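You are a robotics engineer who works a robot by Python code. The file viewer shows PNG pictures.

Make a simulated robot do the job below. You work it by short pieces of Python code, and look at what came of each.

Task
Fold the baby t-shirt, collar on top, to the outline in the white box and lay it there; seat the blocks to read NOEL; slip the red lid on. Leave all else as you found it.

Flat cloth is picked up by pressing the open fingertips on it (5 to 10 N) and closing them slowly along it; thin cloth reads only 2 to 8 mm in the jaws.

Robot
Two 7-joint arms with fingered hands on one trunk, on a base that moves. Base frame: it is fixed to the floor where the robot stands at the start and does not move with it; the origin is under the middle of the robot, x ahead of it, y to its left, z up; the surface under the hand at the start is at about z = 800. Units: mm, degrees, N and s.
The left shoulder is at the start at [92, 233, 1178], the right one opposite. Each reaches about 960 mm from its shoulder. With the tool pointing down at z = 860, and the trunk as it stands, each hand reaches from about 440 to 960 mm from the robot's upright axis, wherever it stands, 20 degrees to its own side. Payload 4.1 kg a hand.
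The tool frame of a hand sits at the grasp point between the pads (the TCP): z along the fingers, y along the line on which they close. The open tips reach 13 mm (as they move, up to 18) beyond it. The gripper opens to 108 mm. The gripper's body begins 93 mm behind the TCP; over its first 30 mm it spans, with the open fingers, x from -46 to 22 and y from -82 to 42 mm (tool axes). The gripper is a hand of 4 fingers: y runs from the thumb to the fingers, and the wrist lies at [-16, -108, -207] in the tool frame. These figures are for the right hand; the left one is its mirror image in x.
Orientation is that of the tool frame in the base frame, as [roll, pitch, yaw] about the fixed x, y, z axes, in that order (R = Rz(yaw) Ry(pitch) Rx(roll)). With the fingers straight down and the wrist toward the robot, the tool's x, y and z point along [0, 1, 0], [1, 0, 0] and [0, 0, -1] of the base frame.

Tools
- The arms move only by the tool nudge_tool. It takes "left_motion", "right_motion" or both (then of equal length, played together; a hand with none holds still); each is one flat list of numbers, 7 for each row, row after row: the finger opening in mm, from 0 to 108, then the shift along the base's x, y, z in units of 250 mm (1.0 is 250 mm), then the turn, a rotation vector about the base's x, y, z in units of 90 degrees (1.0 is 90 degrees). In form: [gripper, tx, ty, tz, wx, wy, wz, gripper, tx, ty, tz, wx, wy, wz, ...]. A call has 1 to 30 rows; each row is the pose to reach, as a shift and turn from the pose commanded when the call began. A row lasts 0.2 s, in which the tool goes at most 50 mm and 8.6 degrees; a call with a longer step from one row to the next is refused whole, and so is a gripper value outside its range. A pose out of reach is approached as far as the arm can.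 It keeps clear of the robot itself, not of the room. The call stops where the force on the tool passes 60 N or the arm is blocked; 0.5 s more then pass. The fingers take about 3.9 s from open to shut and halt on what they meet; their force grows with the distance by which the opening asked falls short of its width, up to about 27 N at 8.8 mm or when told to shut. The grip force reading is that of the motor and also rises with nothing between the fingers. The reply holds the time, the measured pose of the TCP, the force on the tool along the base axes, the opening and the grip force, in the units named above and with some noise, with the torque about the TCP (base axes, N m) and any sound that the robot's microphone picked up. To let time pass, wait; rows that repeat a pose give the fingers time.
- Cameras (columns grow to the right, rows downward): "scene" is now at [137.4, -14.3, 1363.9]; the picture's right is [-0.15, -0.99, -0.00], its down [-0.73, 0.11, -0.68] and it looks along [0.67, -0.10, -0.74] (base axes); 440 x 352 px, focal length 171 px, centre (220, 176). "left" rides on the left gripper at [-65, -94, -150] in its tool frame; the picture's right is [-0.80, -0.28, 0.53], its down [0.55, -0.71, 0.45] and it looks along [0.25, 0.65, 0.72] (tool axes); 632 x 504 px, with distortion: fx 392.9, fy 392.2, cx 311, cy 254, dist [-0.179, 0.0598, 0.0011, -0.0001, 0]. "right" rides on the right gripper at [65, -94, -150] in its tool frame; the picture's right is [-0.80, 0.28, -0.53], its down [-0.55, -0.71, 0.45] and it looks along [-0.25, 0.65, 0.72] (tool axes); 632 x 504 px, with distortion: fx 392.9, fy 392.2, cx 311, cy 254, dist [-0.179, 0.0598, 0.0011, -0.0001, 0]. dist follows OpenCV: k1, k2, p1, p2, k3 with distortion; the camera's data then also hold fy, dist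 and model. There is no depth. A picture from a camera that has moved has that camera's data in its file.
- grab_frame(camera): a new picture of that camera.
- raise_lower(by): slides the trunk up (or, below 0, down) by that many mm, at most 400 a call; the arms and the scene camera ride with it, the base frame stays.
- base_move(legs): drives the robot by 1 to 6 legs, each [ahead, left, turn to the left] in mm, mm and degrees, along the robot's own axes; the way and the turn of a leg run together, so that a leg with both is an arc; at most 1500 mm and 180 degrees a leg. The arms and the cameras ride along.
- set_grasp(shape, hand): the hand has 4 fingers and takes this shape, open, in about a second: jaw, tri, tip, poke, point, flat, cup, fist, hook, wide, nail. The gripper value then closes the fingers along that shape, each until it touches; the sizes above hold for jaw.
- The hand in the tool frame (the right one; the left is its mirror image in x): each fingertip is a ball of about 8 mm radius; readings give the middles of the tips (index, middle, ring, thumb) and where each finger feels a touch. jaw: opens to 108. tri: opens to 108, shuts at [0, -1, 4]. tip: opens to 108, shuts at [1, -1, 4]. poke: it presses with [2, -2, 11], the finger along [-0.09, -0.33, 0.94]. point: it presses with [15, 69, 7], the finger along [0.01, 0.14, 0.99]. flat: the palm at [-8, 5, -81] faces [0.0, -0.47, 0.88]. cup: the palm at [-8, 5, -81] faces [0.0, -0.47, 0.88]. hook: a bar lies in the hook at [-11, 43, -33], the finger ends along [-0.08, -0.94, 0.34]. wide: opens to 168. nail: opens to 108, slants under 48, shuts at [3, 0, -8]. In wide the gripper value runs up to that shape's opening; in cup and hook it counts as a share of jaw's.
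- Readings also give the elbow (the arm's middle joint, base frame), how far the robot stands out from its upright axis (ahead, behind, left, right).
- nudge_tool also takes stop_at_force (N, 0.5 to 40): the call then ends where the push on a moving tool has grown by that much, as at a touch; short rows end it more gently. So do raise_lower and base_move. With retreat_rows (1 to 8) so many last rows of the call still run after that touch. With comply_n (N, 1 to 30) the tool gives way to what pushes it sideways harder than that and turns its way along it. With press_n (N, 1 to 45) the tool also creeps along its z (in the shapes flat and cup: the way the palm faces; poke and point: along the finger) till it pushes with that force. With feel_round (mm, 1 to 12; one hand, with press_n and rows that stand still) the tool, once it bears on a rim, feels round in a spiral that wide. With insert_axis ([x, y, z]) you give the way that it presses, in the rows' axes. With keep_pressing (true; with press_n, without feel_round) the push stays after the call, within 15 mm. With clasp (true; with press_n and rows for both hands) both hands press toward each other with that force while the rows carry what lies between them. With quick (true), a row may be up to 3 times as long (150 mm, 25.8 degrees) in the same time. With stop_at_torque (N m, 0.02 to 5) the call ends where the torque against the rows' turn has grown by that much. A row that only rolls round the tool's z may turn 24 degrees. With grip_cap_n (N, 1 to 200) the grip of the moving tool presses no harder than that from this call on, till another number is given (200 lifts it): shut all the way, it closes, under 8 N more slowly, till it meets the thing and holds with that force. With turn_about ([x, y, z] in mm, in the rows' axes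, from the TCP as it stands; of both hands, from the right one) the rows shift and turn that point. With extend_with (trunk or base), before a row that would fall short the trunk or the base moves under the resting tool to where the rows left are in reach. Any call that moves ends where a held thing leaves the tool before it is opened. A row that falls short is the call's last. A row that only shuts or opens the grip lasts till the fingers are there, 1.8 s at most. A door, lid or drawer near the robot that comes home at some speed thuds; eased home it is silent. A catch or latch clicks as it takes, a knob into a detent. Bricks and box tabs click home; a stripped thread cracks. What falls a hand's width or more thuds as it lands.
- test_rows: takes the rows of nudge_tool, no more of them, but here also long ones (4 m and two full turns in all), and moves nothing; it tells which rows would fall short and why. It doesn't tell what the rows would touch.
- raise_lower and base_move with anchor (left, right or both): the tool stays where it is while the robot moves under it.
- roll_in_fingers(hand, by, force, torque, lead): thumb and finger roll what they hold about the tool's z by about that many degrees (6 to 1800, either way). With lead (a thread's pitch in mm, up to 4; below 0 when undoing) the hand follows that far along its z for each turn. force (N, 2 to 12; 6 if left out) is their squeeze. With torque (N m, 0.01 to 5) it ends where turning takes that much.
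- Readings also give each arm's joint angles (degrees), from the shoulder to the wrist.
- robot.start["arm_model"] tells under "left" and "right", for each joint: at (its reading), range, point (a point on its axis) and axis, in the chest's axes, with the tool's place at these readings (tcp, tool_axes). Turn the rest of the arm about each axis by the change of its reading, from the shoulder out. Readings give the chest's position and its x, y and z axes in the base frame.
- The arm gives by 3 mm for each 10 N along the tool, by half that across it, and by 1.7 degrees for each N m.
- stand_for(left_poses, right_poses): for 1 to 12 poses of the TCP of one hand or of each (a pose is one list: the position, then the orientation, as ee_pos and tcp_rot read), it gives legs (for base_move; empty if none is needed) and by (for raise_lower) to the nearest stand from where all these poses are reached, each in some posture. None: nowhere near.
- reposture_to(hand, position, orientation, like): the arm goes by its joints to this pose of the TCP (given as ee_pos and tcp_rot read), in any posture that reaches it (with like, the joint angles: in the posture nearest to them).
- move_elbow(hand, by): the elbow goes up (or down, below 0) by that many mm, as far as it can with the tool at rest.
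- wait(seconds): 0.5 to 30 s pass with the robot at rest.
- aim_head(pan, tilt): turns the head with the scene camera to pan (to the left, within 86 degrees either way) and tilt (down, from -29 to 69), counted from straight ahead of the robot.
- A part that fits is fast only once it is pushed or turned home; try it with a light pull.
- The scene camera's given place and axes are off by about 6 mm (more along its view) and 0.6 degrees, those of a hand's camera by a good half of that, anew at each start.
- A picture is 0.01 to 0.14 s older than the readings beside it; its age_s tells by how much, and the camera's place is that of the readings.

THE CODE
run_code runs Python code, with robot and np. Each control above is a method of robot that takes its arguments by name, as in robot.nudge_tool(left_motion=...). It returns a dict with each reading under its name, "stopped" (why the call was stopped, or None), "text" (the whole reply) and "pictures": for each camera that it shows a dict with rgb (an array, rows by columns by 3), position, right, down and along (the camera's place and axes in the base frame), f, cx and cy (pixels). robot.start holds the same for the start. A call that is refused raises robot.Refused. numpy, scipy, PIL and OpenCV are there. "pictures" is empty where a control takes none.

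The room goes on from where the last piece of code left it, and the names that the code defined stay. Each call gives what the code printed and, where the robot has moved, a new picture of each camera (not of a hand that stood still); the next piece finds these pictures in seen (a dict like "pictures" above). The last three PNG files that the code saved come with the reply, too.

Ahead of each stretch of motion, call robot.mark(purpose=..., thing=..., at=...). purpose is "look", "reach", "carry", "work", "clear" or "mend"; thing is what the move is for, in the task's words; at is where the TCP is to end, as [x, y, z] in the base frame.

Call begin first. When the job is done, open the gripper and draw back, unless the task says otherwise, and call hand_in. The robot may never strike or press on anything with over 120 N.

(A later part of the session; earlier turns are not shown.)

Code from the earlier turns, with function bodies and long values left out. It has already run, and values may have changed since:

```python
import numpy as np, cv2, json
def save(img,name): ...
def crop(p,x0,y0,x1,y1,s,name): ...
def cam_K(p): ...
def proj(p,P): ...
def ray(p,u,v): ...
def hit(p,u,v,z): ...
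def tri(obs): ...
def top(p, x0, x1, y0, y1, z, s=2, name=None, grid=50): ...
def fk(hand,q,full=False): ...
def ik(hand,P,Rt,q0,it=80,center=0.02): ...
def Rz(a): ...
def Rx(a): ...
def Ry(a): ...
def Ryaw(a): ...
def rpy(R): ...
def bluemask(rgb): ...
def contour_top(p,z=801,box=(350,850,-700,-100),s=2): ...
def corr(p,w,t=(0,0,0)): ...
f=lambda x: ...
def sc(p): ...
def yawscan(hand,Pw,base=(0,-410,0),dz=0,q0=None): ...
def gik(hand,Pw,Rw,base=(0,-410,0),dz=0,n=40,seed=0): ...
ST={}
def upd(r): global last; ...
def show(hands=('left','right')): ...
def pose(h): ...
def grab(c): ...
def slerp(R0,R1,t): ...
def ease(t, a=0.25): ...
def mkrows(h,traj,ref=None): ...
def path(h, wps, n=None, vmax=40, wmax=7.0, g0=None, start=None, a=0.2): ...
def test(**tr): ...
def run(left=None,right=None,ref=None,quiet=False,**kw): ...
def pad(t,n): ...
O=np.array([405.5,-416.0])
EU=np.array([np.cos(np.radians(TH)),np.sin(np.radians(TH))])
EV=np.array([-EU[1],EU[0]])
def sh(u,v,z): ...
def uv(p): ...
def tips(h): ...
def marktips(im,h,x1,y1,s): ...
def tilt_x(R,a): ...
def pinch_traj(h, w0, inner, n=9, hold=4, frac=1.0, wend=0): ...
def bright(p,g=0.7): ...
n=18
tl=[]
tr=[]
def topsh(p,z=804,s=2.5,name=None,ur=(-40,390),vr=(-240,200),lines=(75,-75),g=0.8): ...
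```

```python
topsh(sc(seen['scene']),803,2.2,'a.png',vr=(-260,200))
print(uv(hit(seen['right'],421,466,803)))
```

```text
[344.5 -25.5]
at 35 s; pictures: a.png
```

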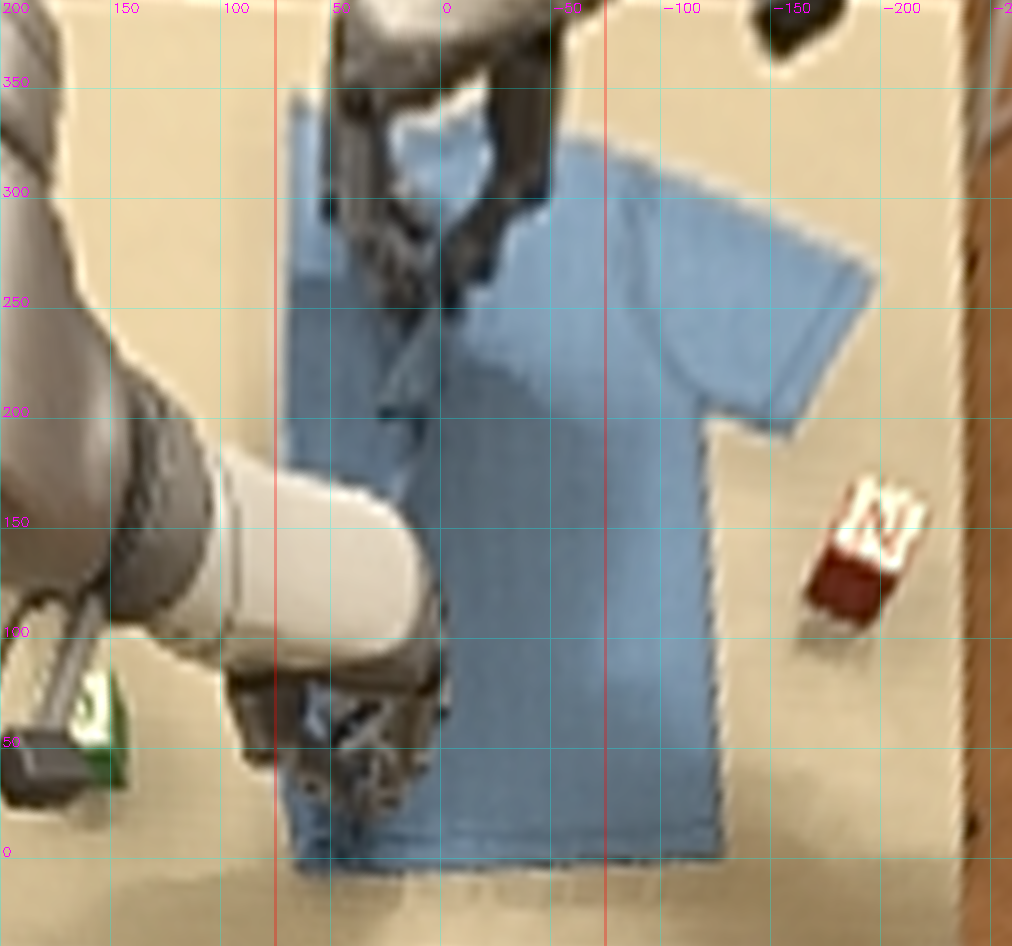

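```python
robot.mark(purpose="mend",thing="baby t-shirt, move the left fold outward",at=list(sh(238,36,823)))
Rr_=Ryaw(93); Rl_=Ryaw(-76)
tr=path('right',[(0,sh(241,35,852),Rr_),(0,sh(239,72,868),Rr_),(0,sh(238,92,852),Rr_),(0,sh(238,66,842),Rr_),(0,sh(238,36,823),Rr_)],n=20,g0=0,a=0.12)
tl=path('left',[(0,sh(24,54,835),Rl_),(0,sh(24,70,840),Rl_),(0,sh(24,80,833),Rl_),(0,sh(24,67,830),Rl_),(0,sh(23,54,823),Rl_)],n=20,g0=0,a=0.12)
run(left=tl,right=tr)
def views(name='a.png',cams=('left','right','scene'),z=805,s=1.9,vr=(-200,130),**k):
    save(np.hstack([topsh(grab(c),z,s,vr=vr,**k) for c in cams]),name)
views(s=1.7)
```

```text
t 39.7 stopped None base [-5.3, -397.6, -0.3] chest z 1157.9
  left [ 425.5 -359.7  822.9] [-179.8    0.2   14. ] F [ 1.  -0.2 -1.2] w 0.0 gf 8.8 q [  94.   50. -111.  120. -118.   20. -150.]
  right [ 641.1 -366.9  823.3] [-179.9    0.1 -177.3] F [ 0.7 -3.1  2.8] w 6.8 gf 9.1 q [ 60.  27. -55.  88.  83. -67. -32.]
   ["left joints allow a turn about the tool's z of: [0.0, -190.0]", "right joints allow a turn about the tool's z of: [100.0, -80.0]"]
at 40 s; pictures: scene, right, left, a.png
```

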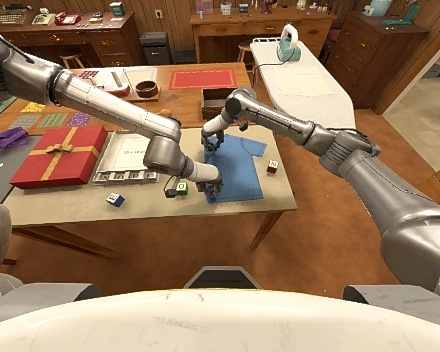

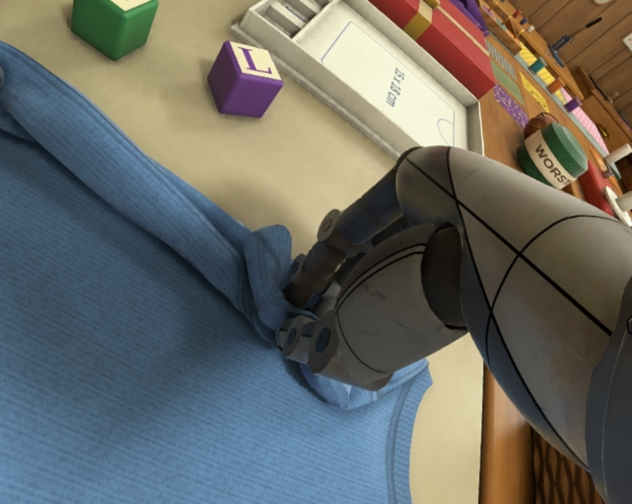

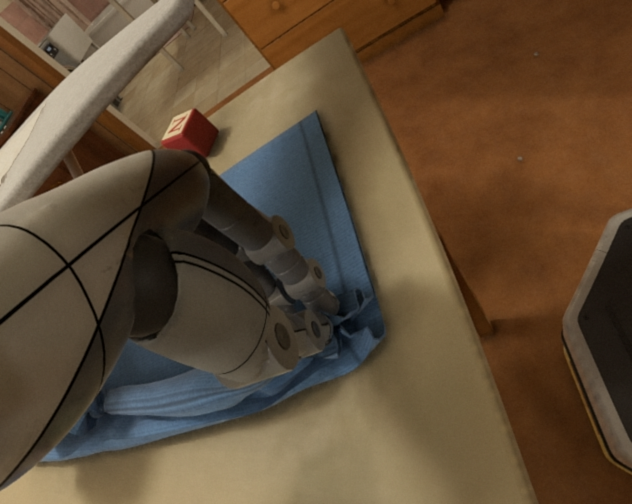

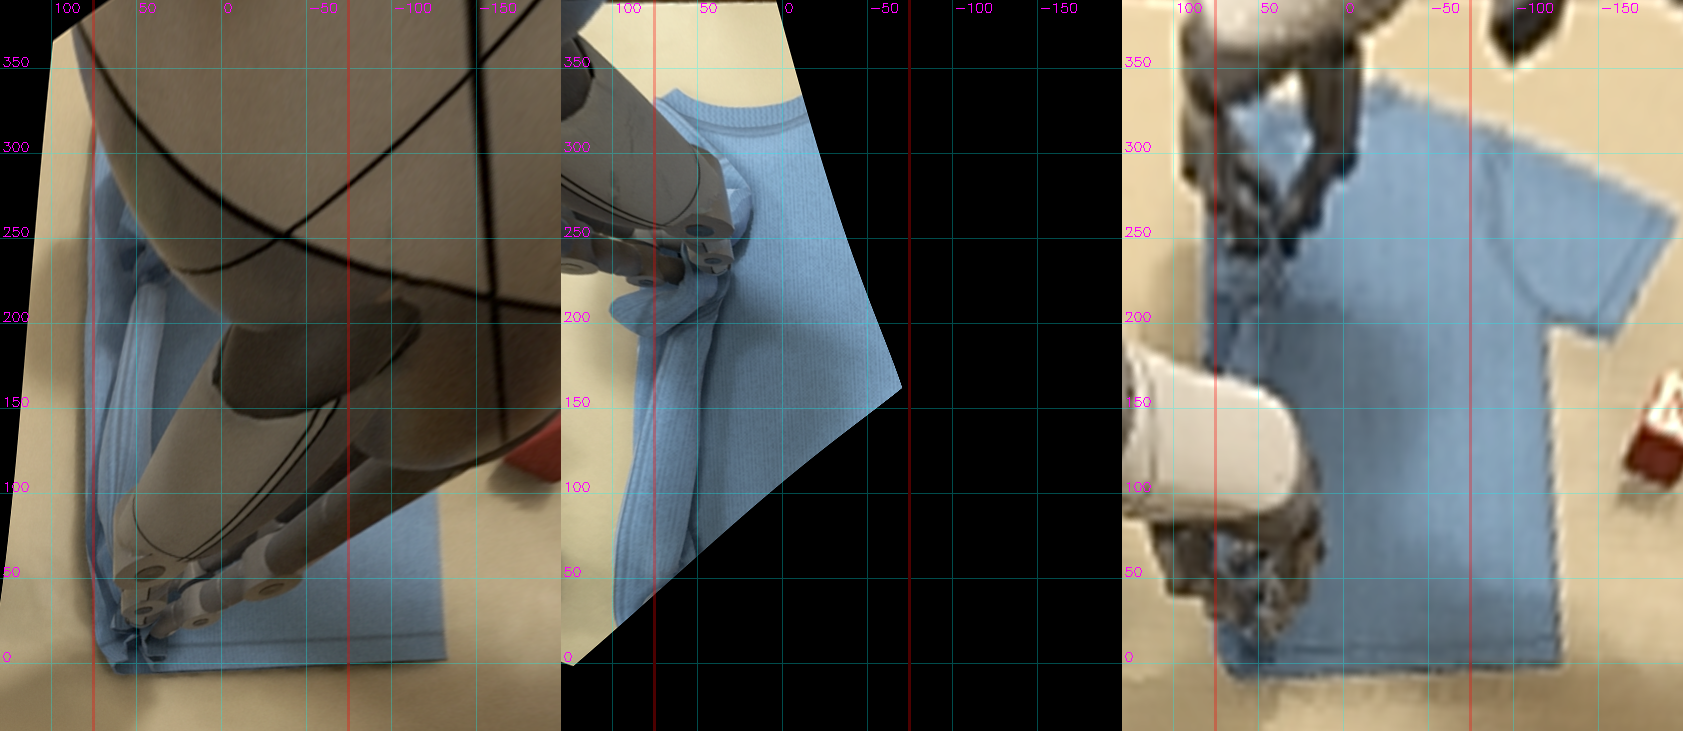

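```python
robot.mark(purpose="work",thing="baby t-shirt, lay the left flap flat",at=list(sh(236,-60,823)))
tl=[];tr=[]
for v1,v2 in [(33,52),(27,48),(21,44)]:
    tr.append((0,sh(238,v1,822),Rr_)); tl.append((0,sh(22,v2,822),Rl_))
for k in range(1,13):
    g=min(26,5*k+3); t=float(ease(k/12,0.3))
    tr.append((g,sh(238,21-80*t,821),Rr_)); tl.append((g,sh(22-6*t,44-58*t,820.5),Rl_))
for k,(dv,dz) in enumerate([(4,6),(14,20),(30,38),(48,52),(60,58)]):
    tr.append((32,sh(240,-59-dv*1.3,821+dz),Rr_)); tl.append((32,sh(17,-14-dv,820.5+dz),Rl_))
run(left=tl,right=tr)
views(s=1.7)
```

```text
t 44.4 stopped None base [-5.3, -397.6, -0.3] chest z 1157.9
  left [ 426.4 -490.5  878.4] [-179.9   -0.3   14. ] F [-1.3  0.8  0. ] w 31.0 gf 0.1 q [  99.   35. -100.  113. -110.   30. -144.]
  right [ 653.5 -540.7  878.3] [-179.9    0.  -176.8] F [ 0.5 -3.9 -0.5] w 32.8 gf 0.0 q [ 57.  46. -46.  93.  97. -75. -44.]
   ["left joints allow a turn about the tool's z of: [0.0, -340.0]", "right joints allow a turn about the tool's z of: [190.0, -140.0]"]
at 44 s; pictures: scene, right, left, a.png
```

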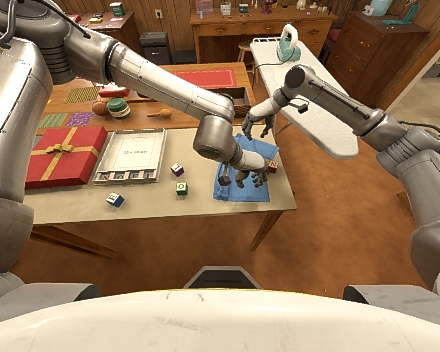

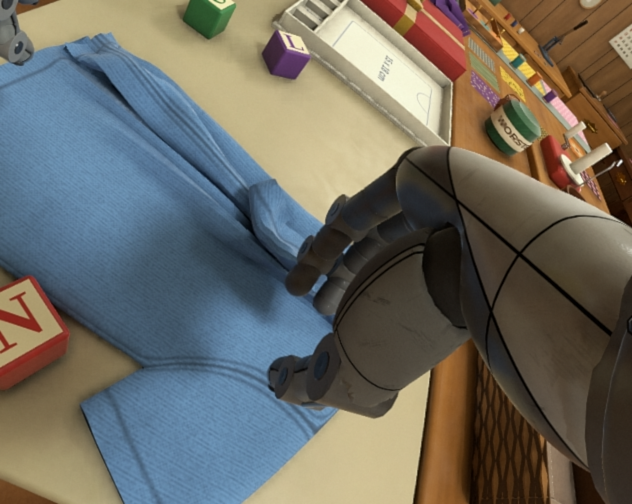

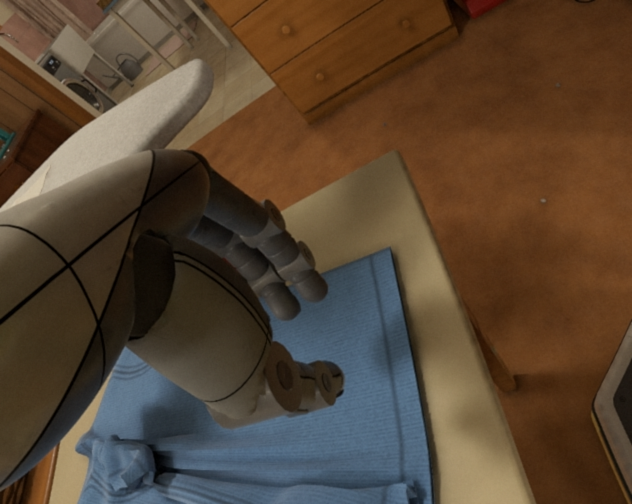

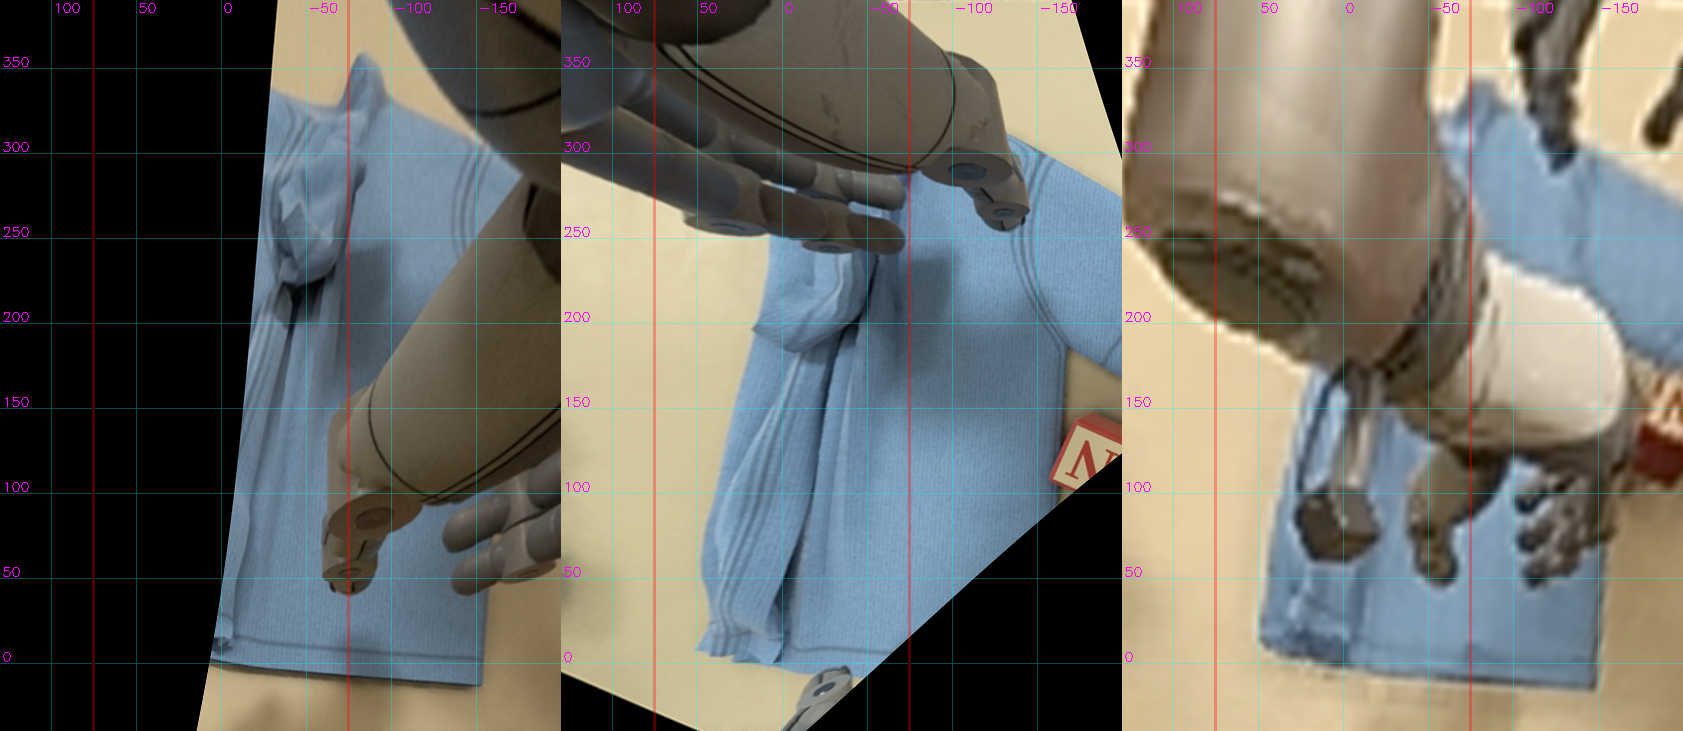

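```python
P6={'scene':sc(seen['scene']),'left':seen['left'],'right':seen['right']}
crop(bright(seen['right'],0.9),0,0,400,504,2.6,'a.png')
crop(bright(seen['left']),40,330,460,504,3.6,'b.png')
crop(seen['scene'],190,110,310,220,10,'c.png')
```

```text
at 44 s; pictures: a.png, b.png, c.png
```

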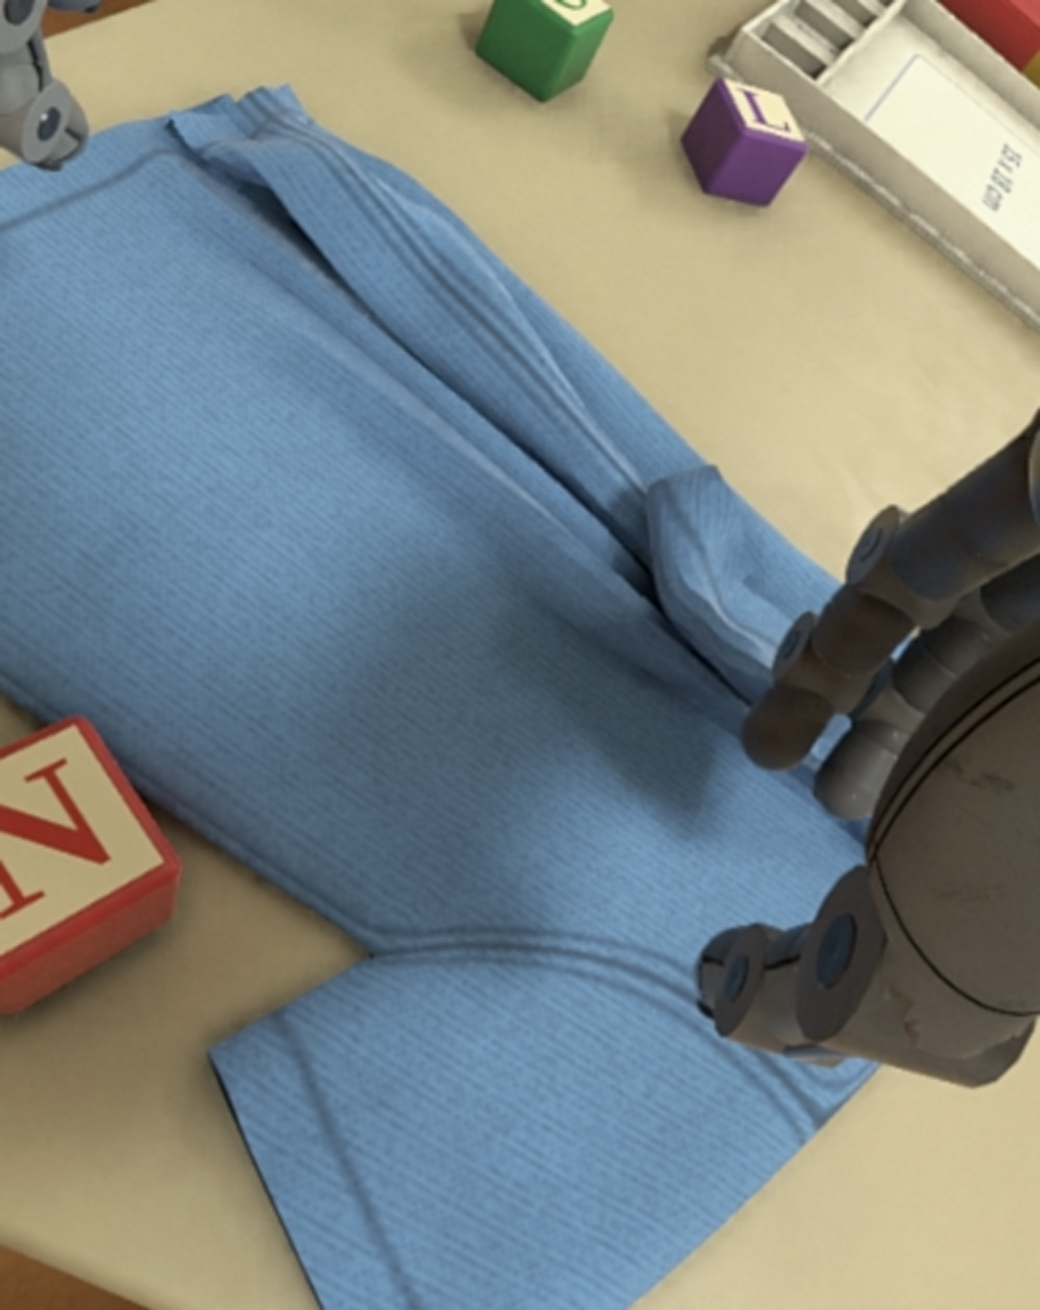

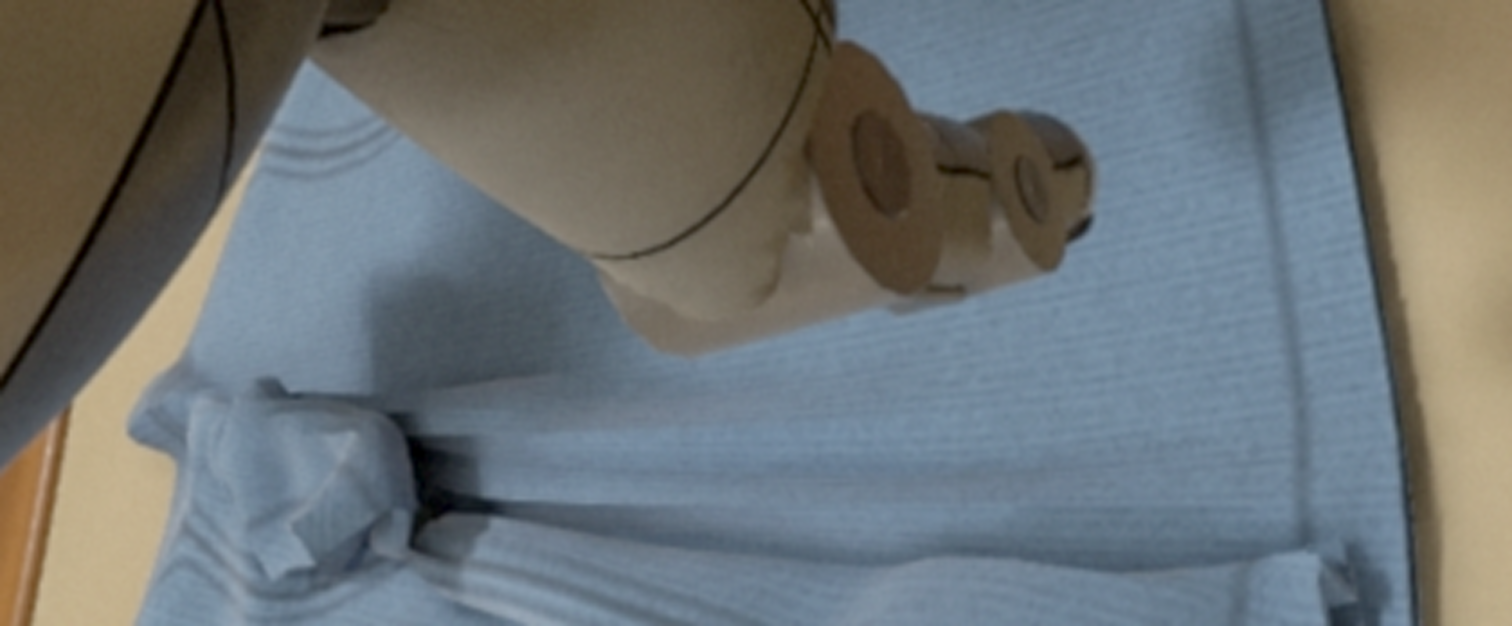

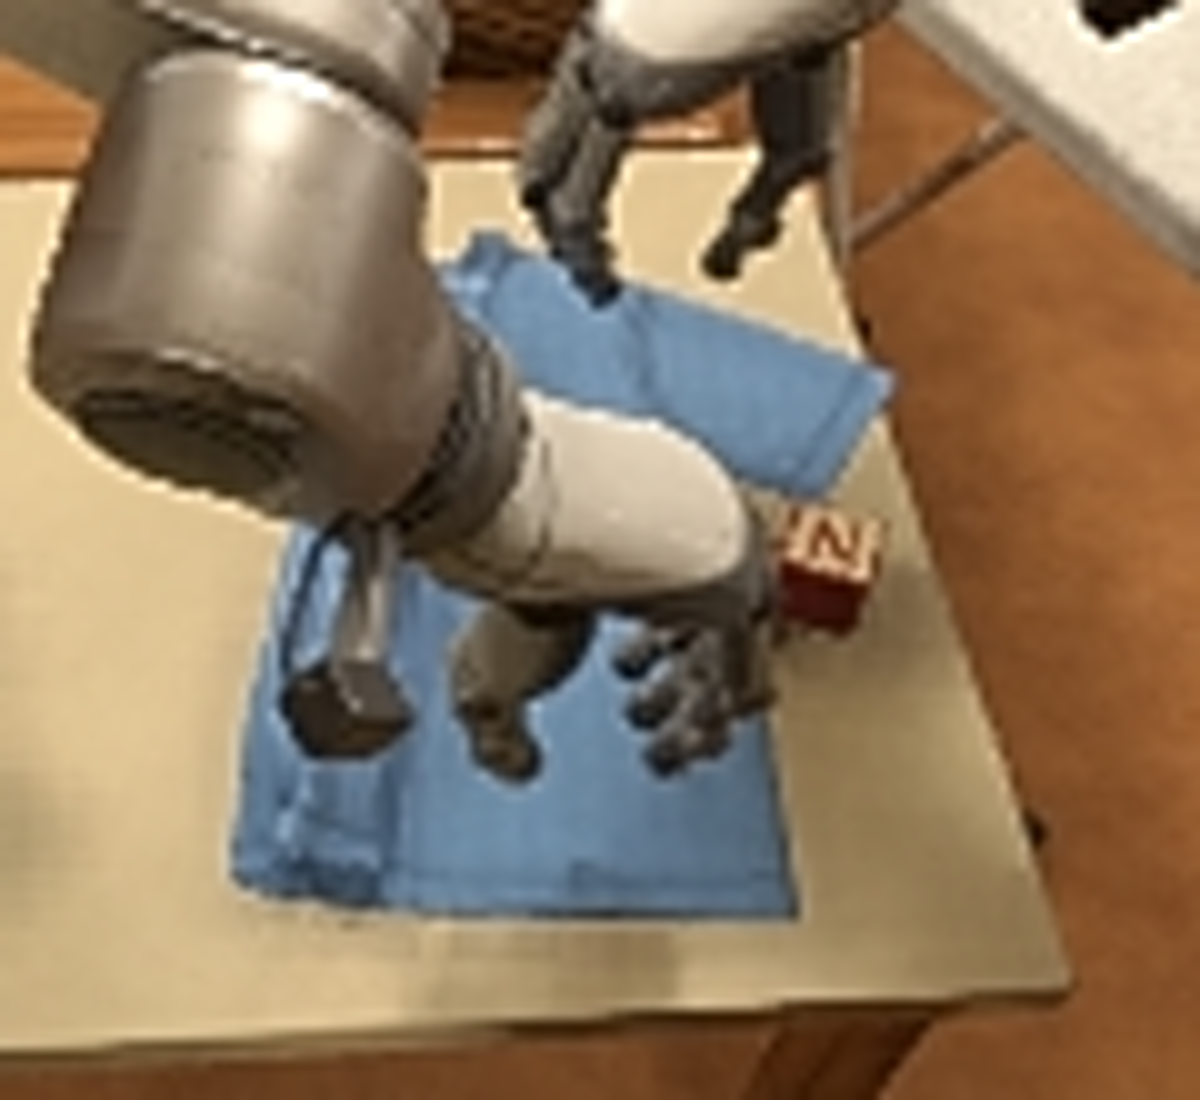

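```python
X,e=tri([(P6['left'],153,478),(P6['right'],252,189)]); print(X,uv(X),e)
for z in (805,815,825): print(z,uv(hit(P6['left'],128,464,z)),uv(hit(P6['right'],275,215,z)))
robot.mark(purpose="mend",thing="baby t-shirt, spread the left sleeve again",at=list(sh(245,-20,880)))
RLm=Ryaw(-72)
tl=path('left',[(44,sh(140,-10,895),RLm),(44,sh(243,-15,885),RLm)],n=12)
tr=path('right',[(12,sh(235,-185,860),Ryaw(93)),(12,sh(233,-192,822),Ryaw(93))],n=8)
test(left=tl,right=pad(tr,12))
run(left=tl,right=pad(tr,12))
views(s=1.7,vr=(-260,100))
```

```text
[ 592.2 -439.9  833.5] [185.1 -33.9] [1.9, 1.9]
805 [260.9 -54.4] [211.6 -16.7]
815 [246.3 -51.7] [210.  -26.3]
825 [231.7 -49. ] [208.3 -35.9]
every row is in reach
left fingertips at the last pose, as now bent (base frame): [[649.0, -441.0, 881.0], [666.0, -436.0, 881.0], [682.0, -432.0, 885.0], [644.0, -394.0, 882.0]]
right fingertips at the last pose, as now bent (base frame): [[638.0, -571.0, 818.0], [657.0, -570.0, 818.0], [674.0, -569.0, 822.0], [651.0, -619.0, 819.0]]
t 48.6 stopped None base [-5.3, -397.7, -0.3] chest z 1158.2
  left [ 649.  -417.3  884.8] [179.8   0.3  17.8] F [-1.4  1.8 -1.6] w 42.5 gf 0.0 q [ 120.   20. -143.   80. -143.  -24.  -90.]
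  right [ 648.3 -594.4  821.7] [ 180.     0.  -177.3] F [ 1.2 -4.3  0.2] w 13.0 gf 0.1 q [ 52.  48. -46.  90.  98. -73. -52.]
   ["left joints allow a turn about the tool's z of: [80.0, -40.0]", "right joints allow a turn about the tool's z of: [140.0, -140.0]"]
at 49 s; pictures: scene, right, left, a.png
```

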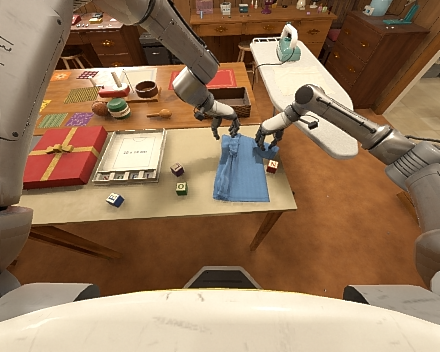

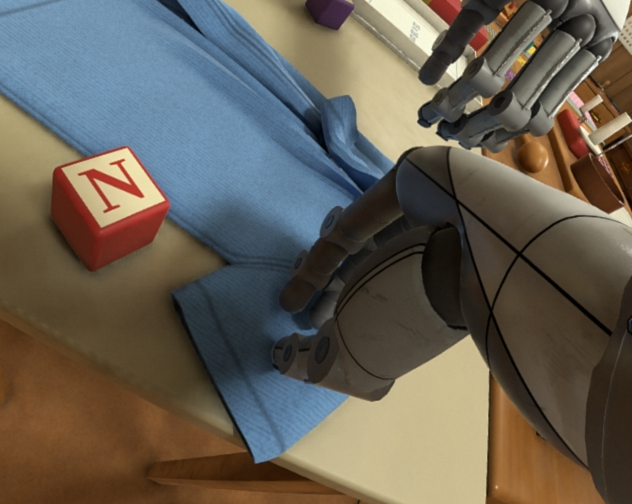

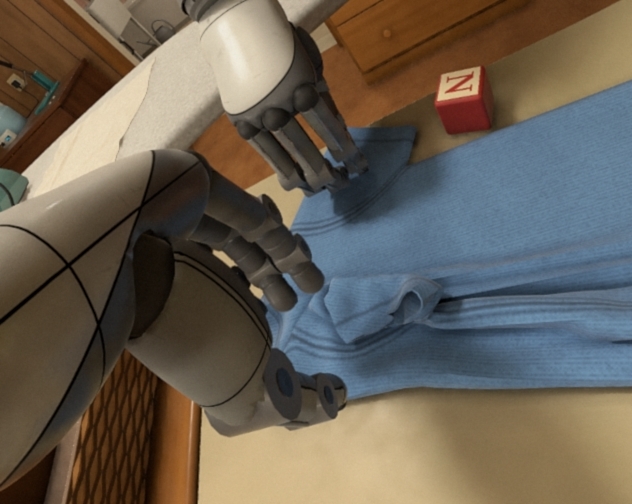

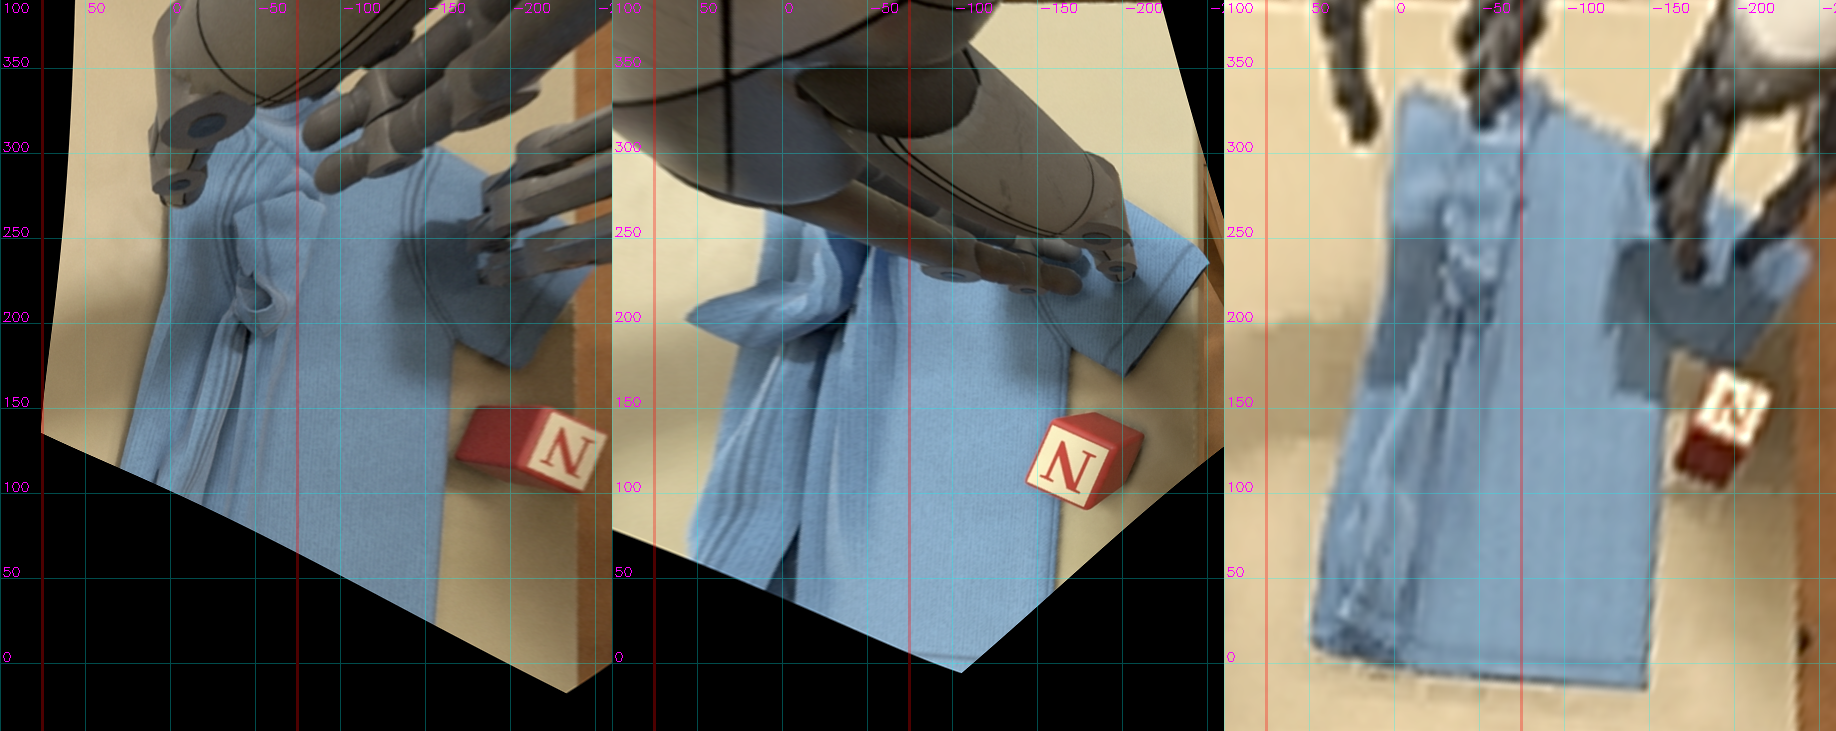

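```python
P7={'scene':sc(seen['scene']),'left':seen['left'],'right':seen['right']}
crop(bright(P7['left']),260,240,500,410,6,'a.png')
crop(bright(P7['right']),280,60,420,210,6,'b.png')
crop(bright(P6['left']),60,410,220,504,8,'c.png')
```

```text
at 49 s; pictures: a.png, b.png, c.png
```

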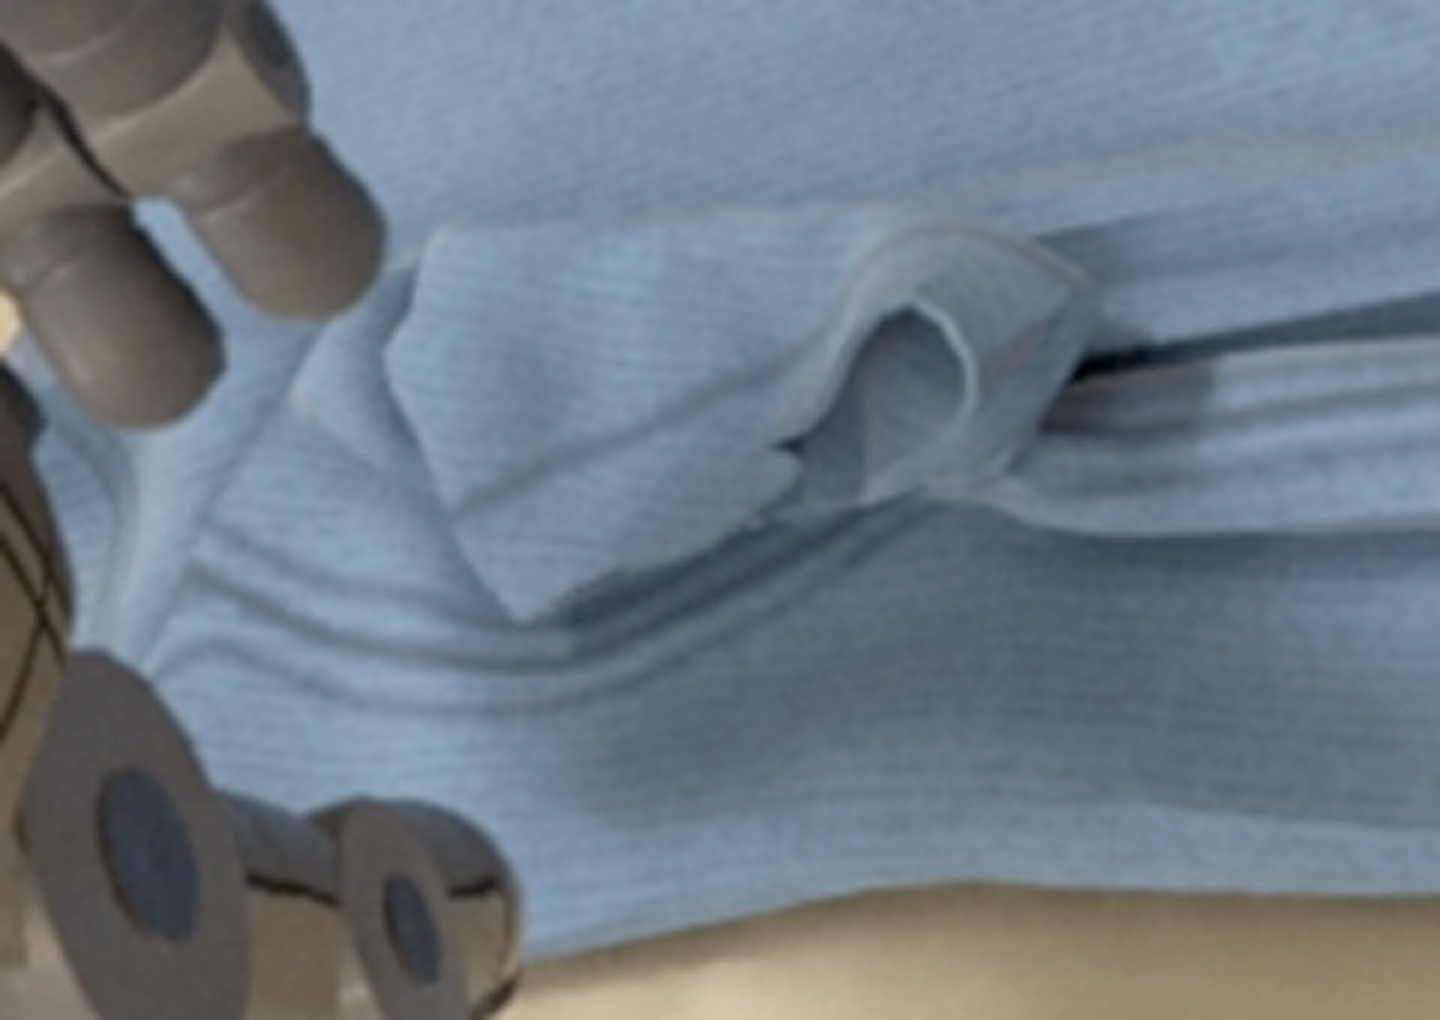

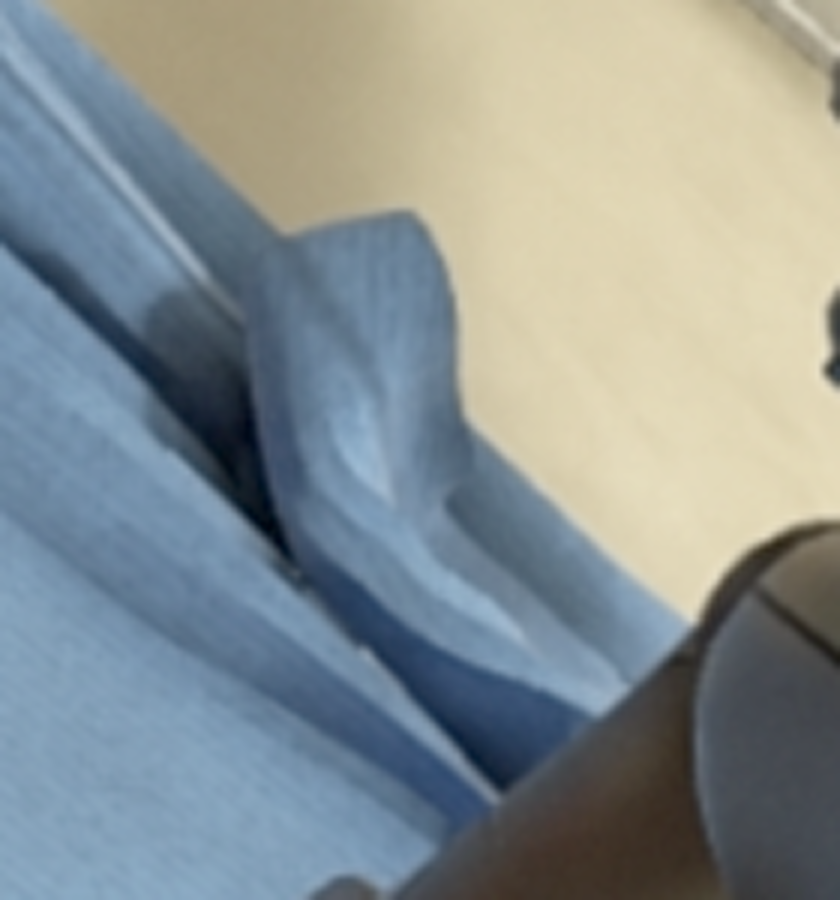

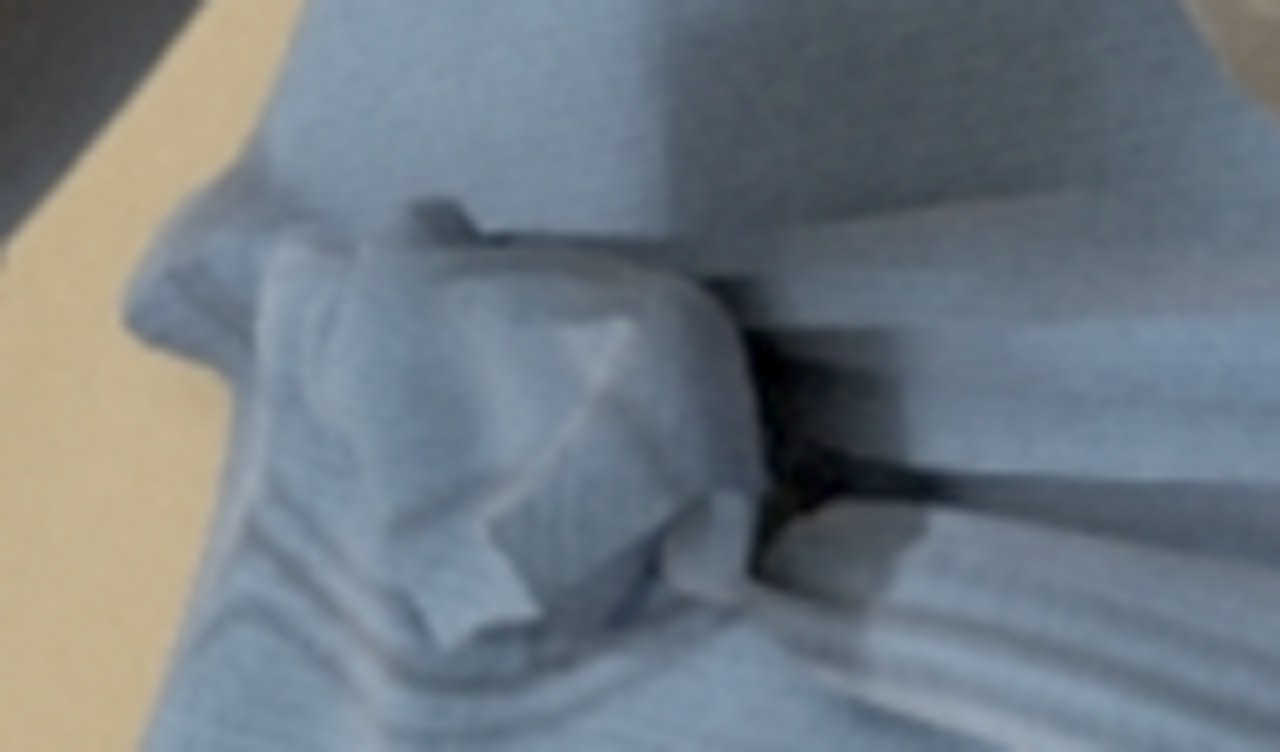

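```python
def T(*obs):
    X,e=tri(obs); print(np.r_[uv(X),X[2]],X,e); return X
T((P7['left'],347.8,343),(P6['left'],115.9,491.2))
T((P7['left'],403.7,323.7),(P6['left'],127.5,486.2),(P7['right'],348.3,95.3),(P6['right'],275,179))
T((P7['left'],260+915/6,240+303/6),(P6['left'],60+487/8,410+520/8))
T((P7['left'],260+1090/6,240+285/6),(P7['right'],280+280/6,60+238/6),(P6['left'],60+630/8,410+322/8))
T((P7['left'],260+437/6,240+228/6),(P6['left'],60+375/8,410+250/8))
T((P7['left'],260+1030/6,240+470/6),(P6['left'],60+760/8,410+575/8),(P7['right'],280+245/6,60+330/6))
```

```text
[256.8 -31.4 817.6] [ 663.6 -433.4  817.6] [0.2, 0.2]
[198.9 -24.6 845.4] [ 605.5 -429.8  845.4] [11.7, 3.8, 5.3, 6.1]
[200.1 -35.2 851.6] [ 607.2 -440.3  851.6] [0.4, 0.4]
[185.3 -44.1 843.2] [ 593.  -450.   843.2] [8.0, 3.1, 8.3]
[253.6 -70.4 833.7] [ 662.6 -472.6  833.7] [1.3, 1.3]
[193.7 -30.2 824.2] [ 600.6 -435.6  824.2] [5.9, 2.6, 7.1]
at 49 s; pictures: none, as the robot has not moved
```

```python
robot.mark(purpose="mend",thing="baby t-shirt, pin it and draw the pleats out",at=list(sh(285,28,816)))
pr_,Rr_=pose('right')
run(right=[(12,pr_,Rr_)]*6,press_n=8,keep_pressing=True)
pL=sh(276,-8,828)
run(left=path('left',[(8,pL,RLm)],n=7))
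run(left=[(8,pL,RLm)]*7,ref={'left':(pL,RLm)},press_n=4.5)
print(tips('left'),ST['right_ft_force'])
```

```text
t 50.3 stopped None base [-5.3, -397.7, -0.3] chest z 1158.2
  right [ 647.8 -593.8  814.5] [ 179.9    0.1 -177.2] F [ 0.3 -5.8  7.9] w 11.5 gf 0.1 q [ 51.  48. -46.  90.  97. -73. -53.]
   ['left_mean force: [-1.49, 0.14, -0.79]', 'right_mean force: [0.86, -4.96, 4.85]', 'right_still pressing with: 8', "right joints allow a turn about the tool's z of: [140.0, -130.0]"]
t 52.2 stopped None base [-5.3, -397.6, -0.3] chest z 1158.2
  left [ 681.  -408.4  828.2] [-179.7   -0.2   18.2] F [-1.7  0.7 -0.8] w 7.9 gf 0.1 q [ 112.   17. -143.   70. -145.  -26.  -90.]
   ['right_still pressing with: 8', "left joints allow a turn about the tool's z of: [60.0, -40.0]"]
t 54.1 stopped None base [-5.3, -397.6, -0.3] chest z 1158.2
  left [ 682.  -409.1  815.4] [-179.8   -0.2   18.3] F [-0.1 -0.3  3.2] w 9.0 gf 0.1 q [ 110.   16. -143.   69. -146.  -26.  -90.]
   ['left_mean force: [-0.54, 0.29, 0.29]', 'right_mean force: [0.03, -4.77, 8.06]', 'right_still pressing with: 8', "left joints allow a turn about the tool's z of: [60.0, -180.0]"]
[[ 676.7 -422.2  811.6]
 [ 695.8 -417.6  810.8]
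 [ 711.2 -411.7  815.8]
 [ 677.9 -396.6  812.7]] [0.0, -4.7, 7.3]
at 54 s; pictures: scene, right, left
```

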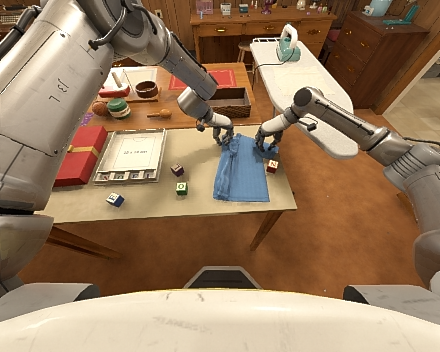

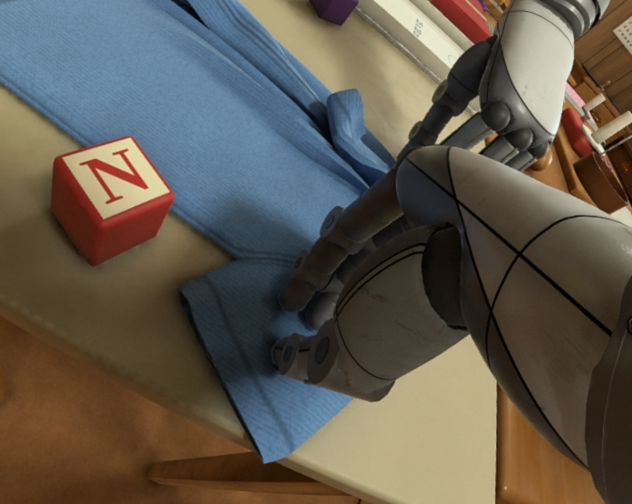

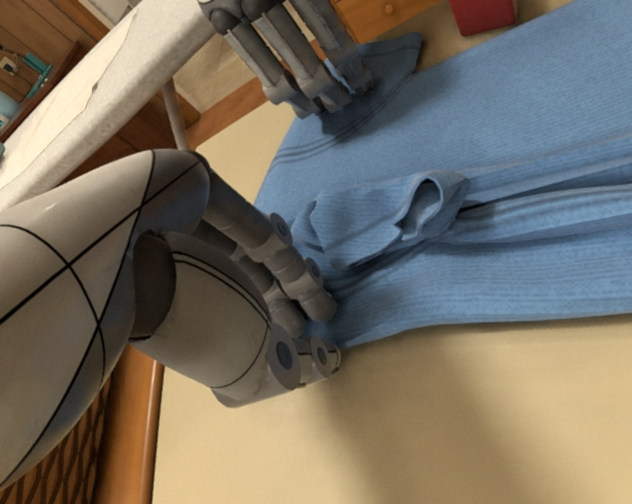

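```python
pl_,Rl_=pose('left'); d=np.r_[8*EU+34*EV,0]
run(left=[(8,pl_+d*float(ease(k/8)),Rl_) for k in range(1,9)],press_n=4.5)
views(s=1.7,vr=(-260,100))
```

```text
t 56.2 stopped None base [-5.3, -397.7, -0.3] chest z 1158.2
  left [ 687.3 -375.4  815.5] [180.   -0.1  18.3] F [-0.8 -3.4  4.6] w 7.9 gf 0.0 q [ 109.   20. -143.   69. -146.  -27.  -93.]
   ['right_still pressing with: 8', "left joints allow a turn about the tool's z of: [60.0, -180.0]"]
at 56 s; pictures: scene, left, a.png
```

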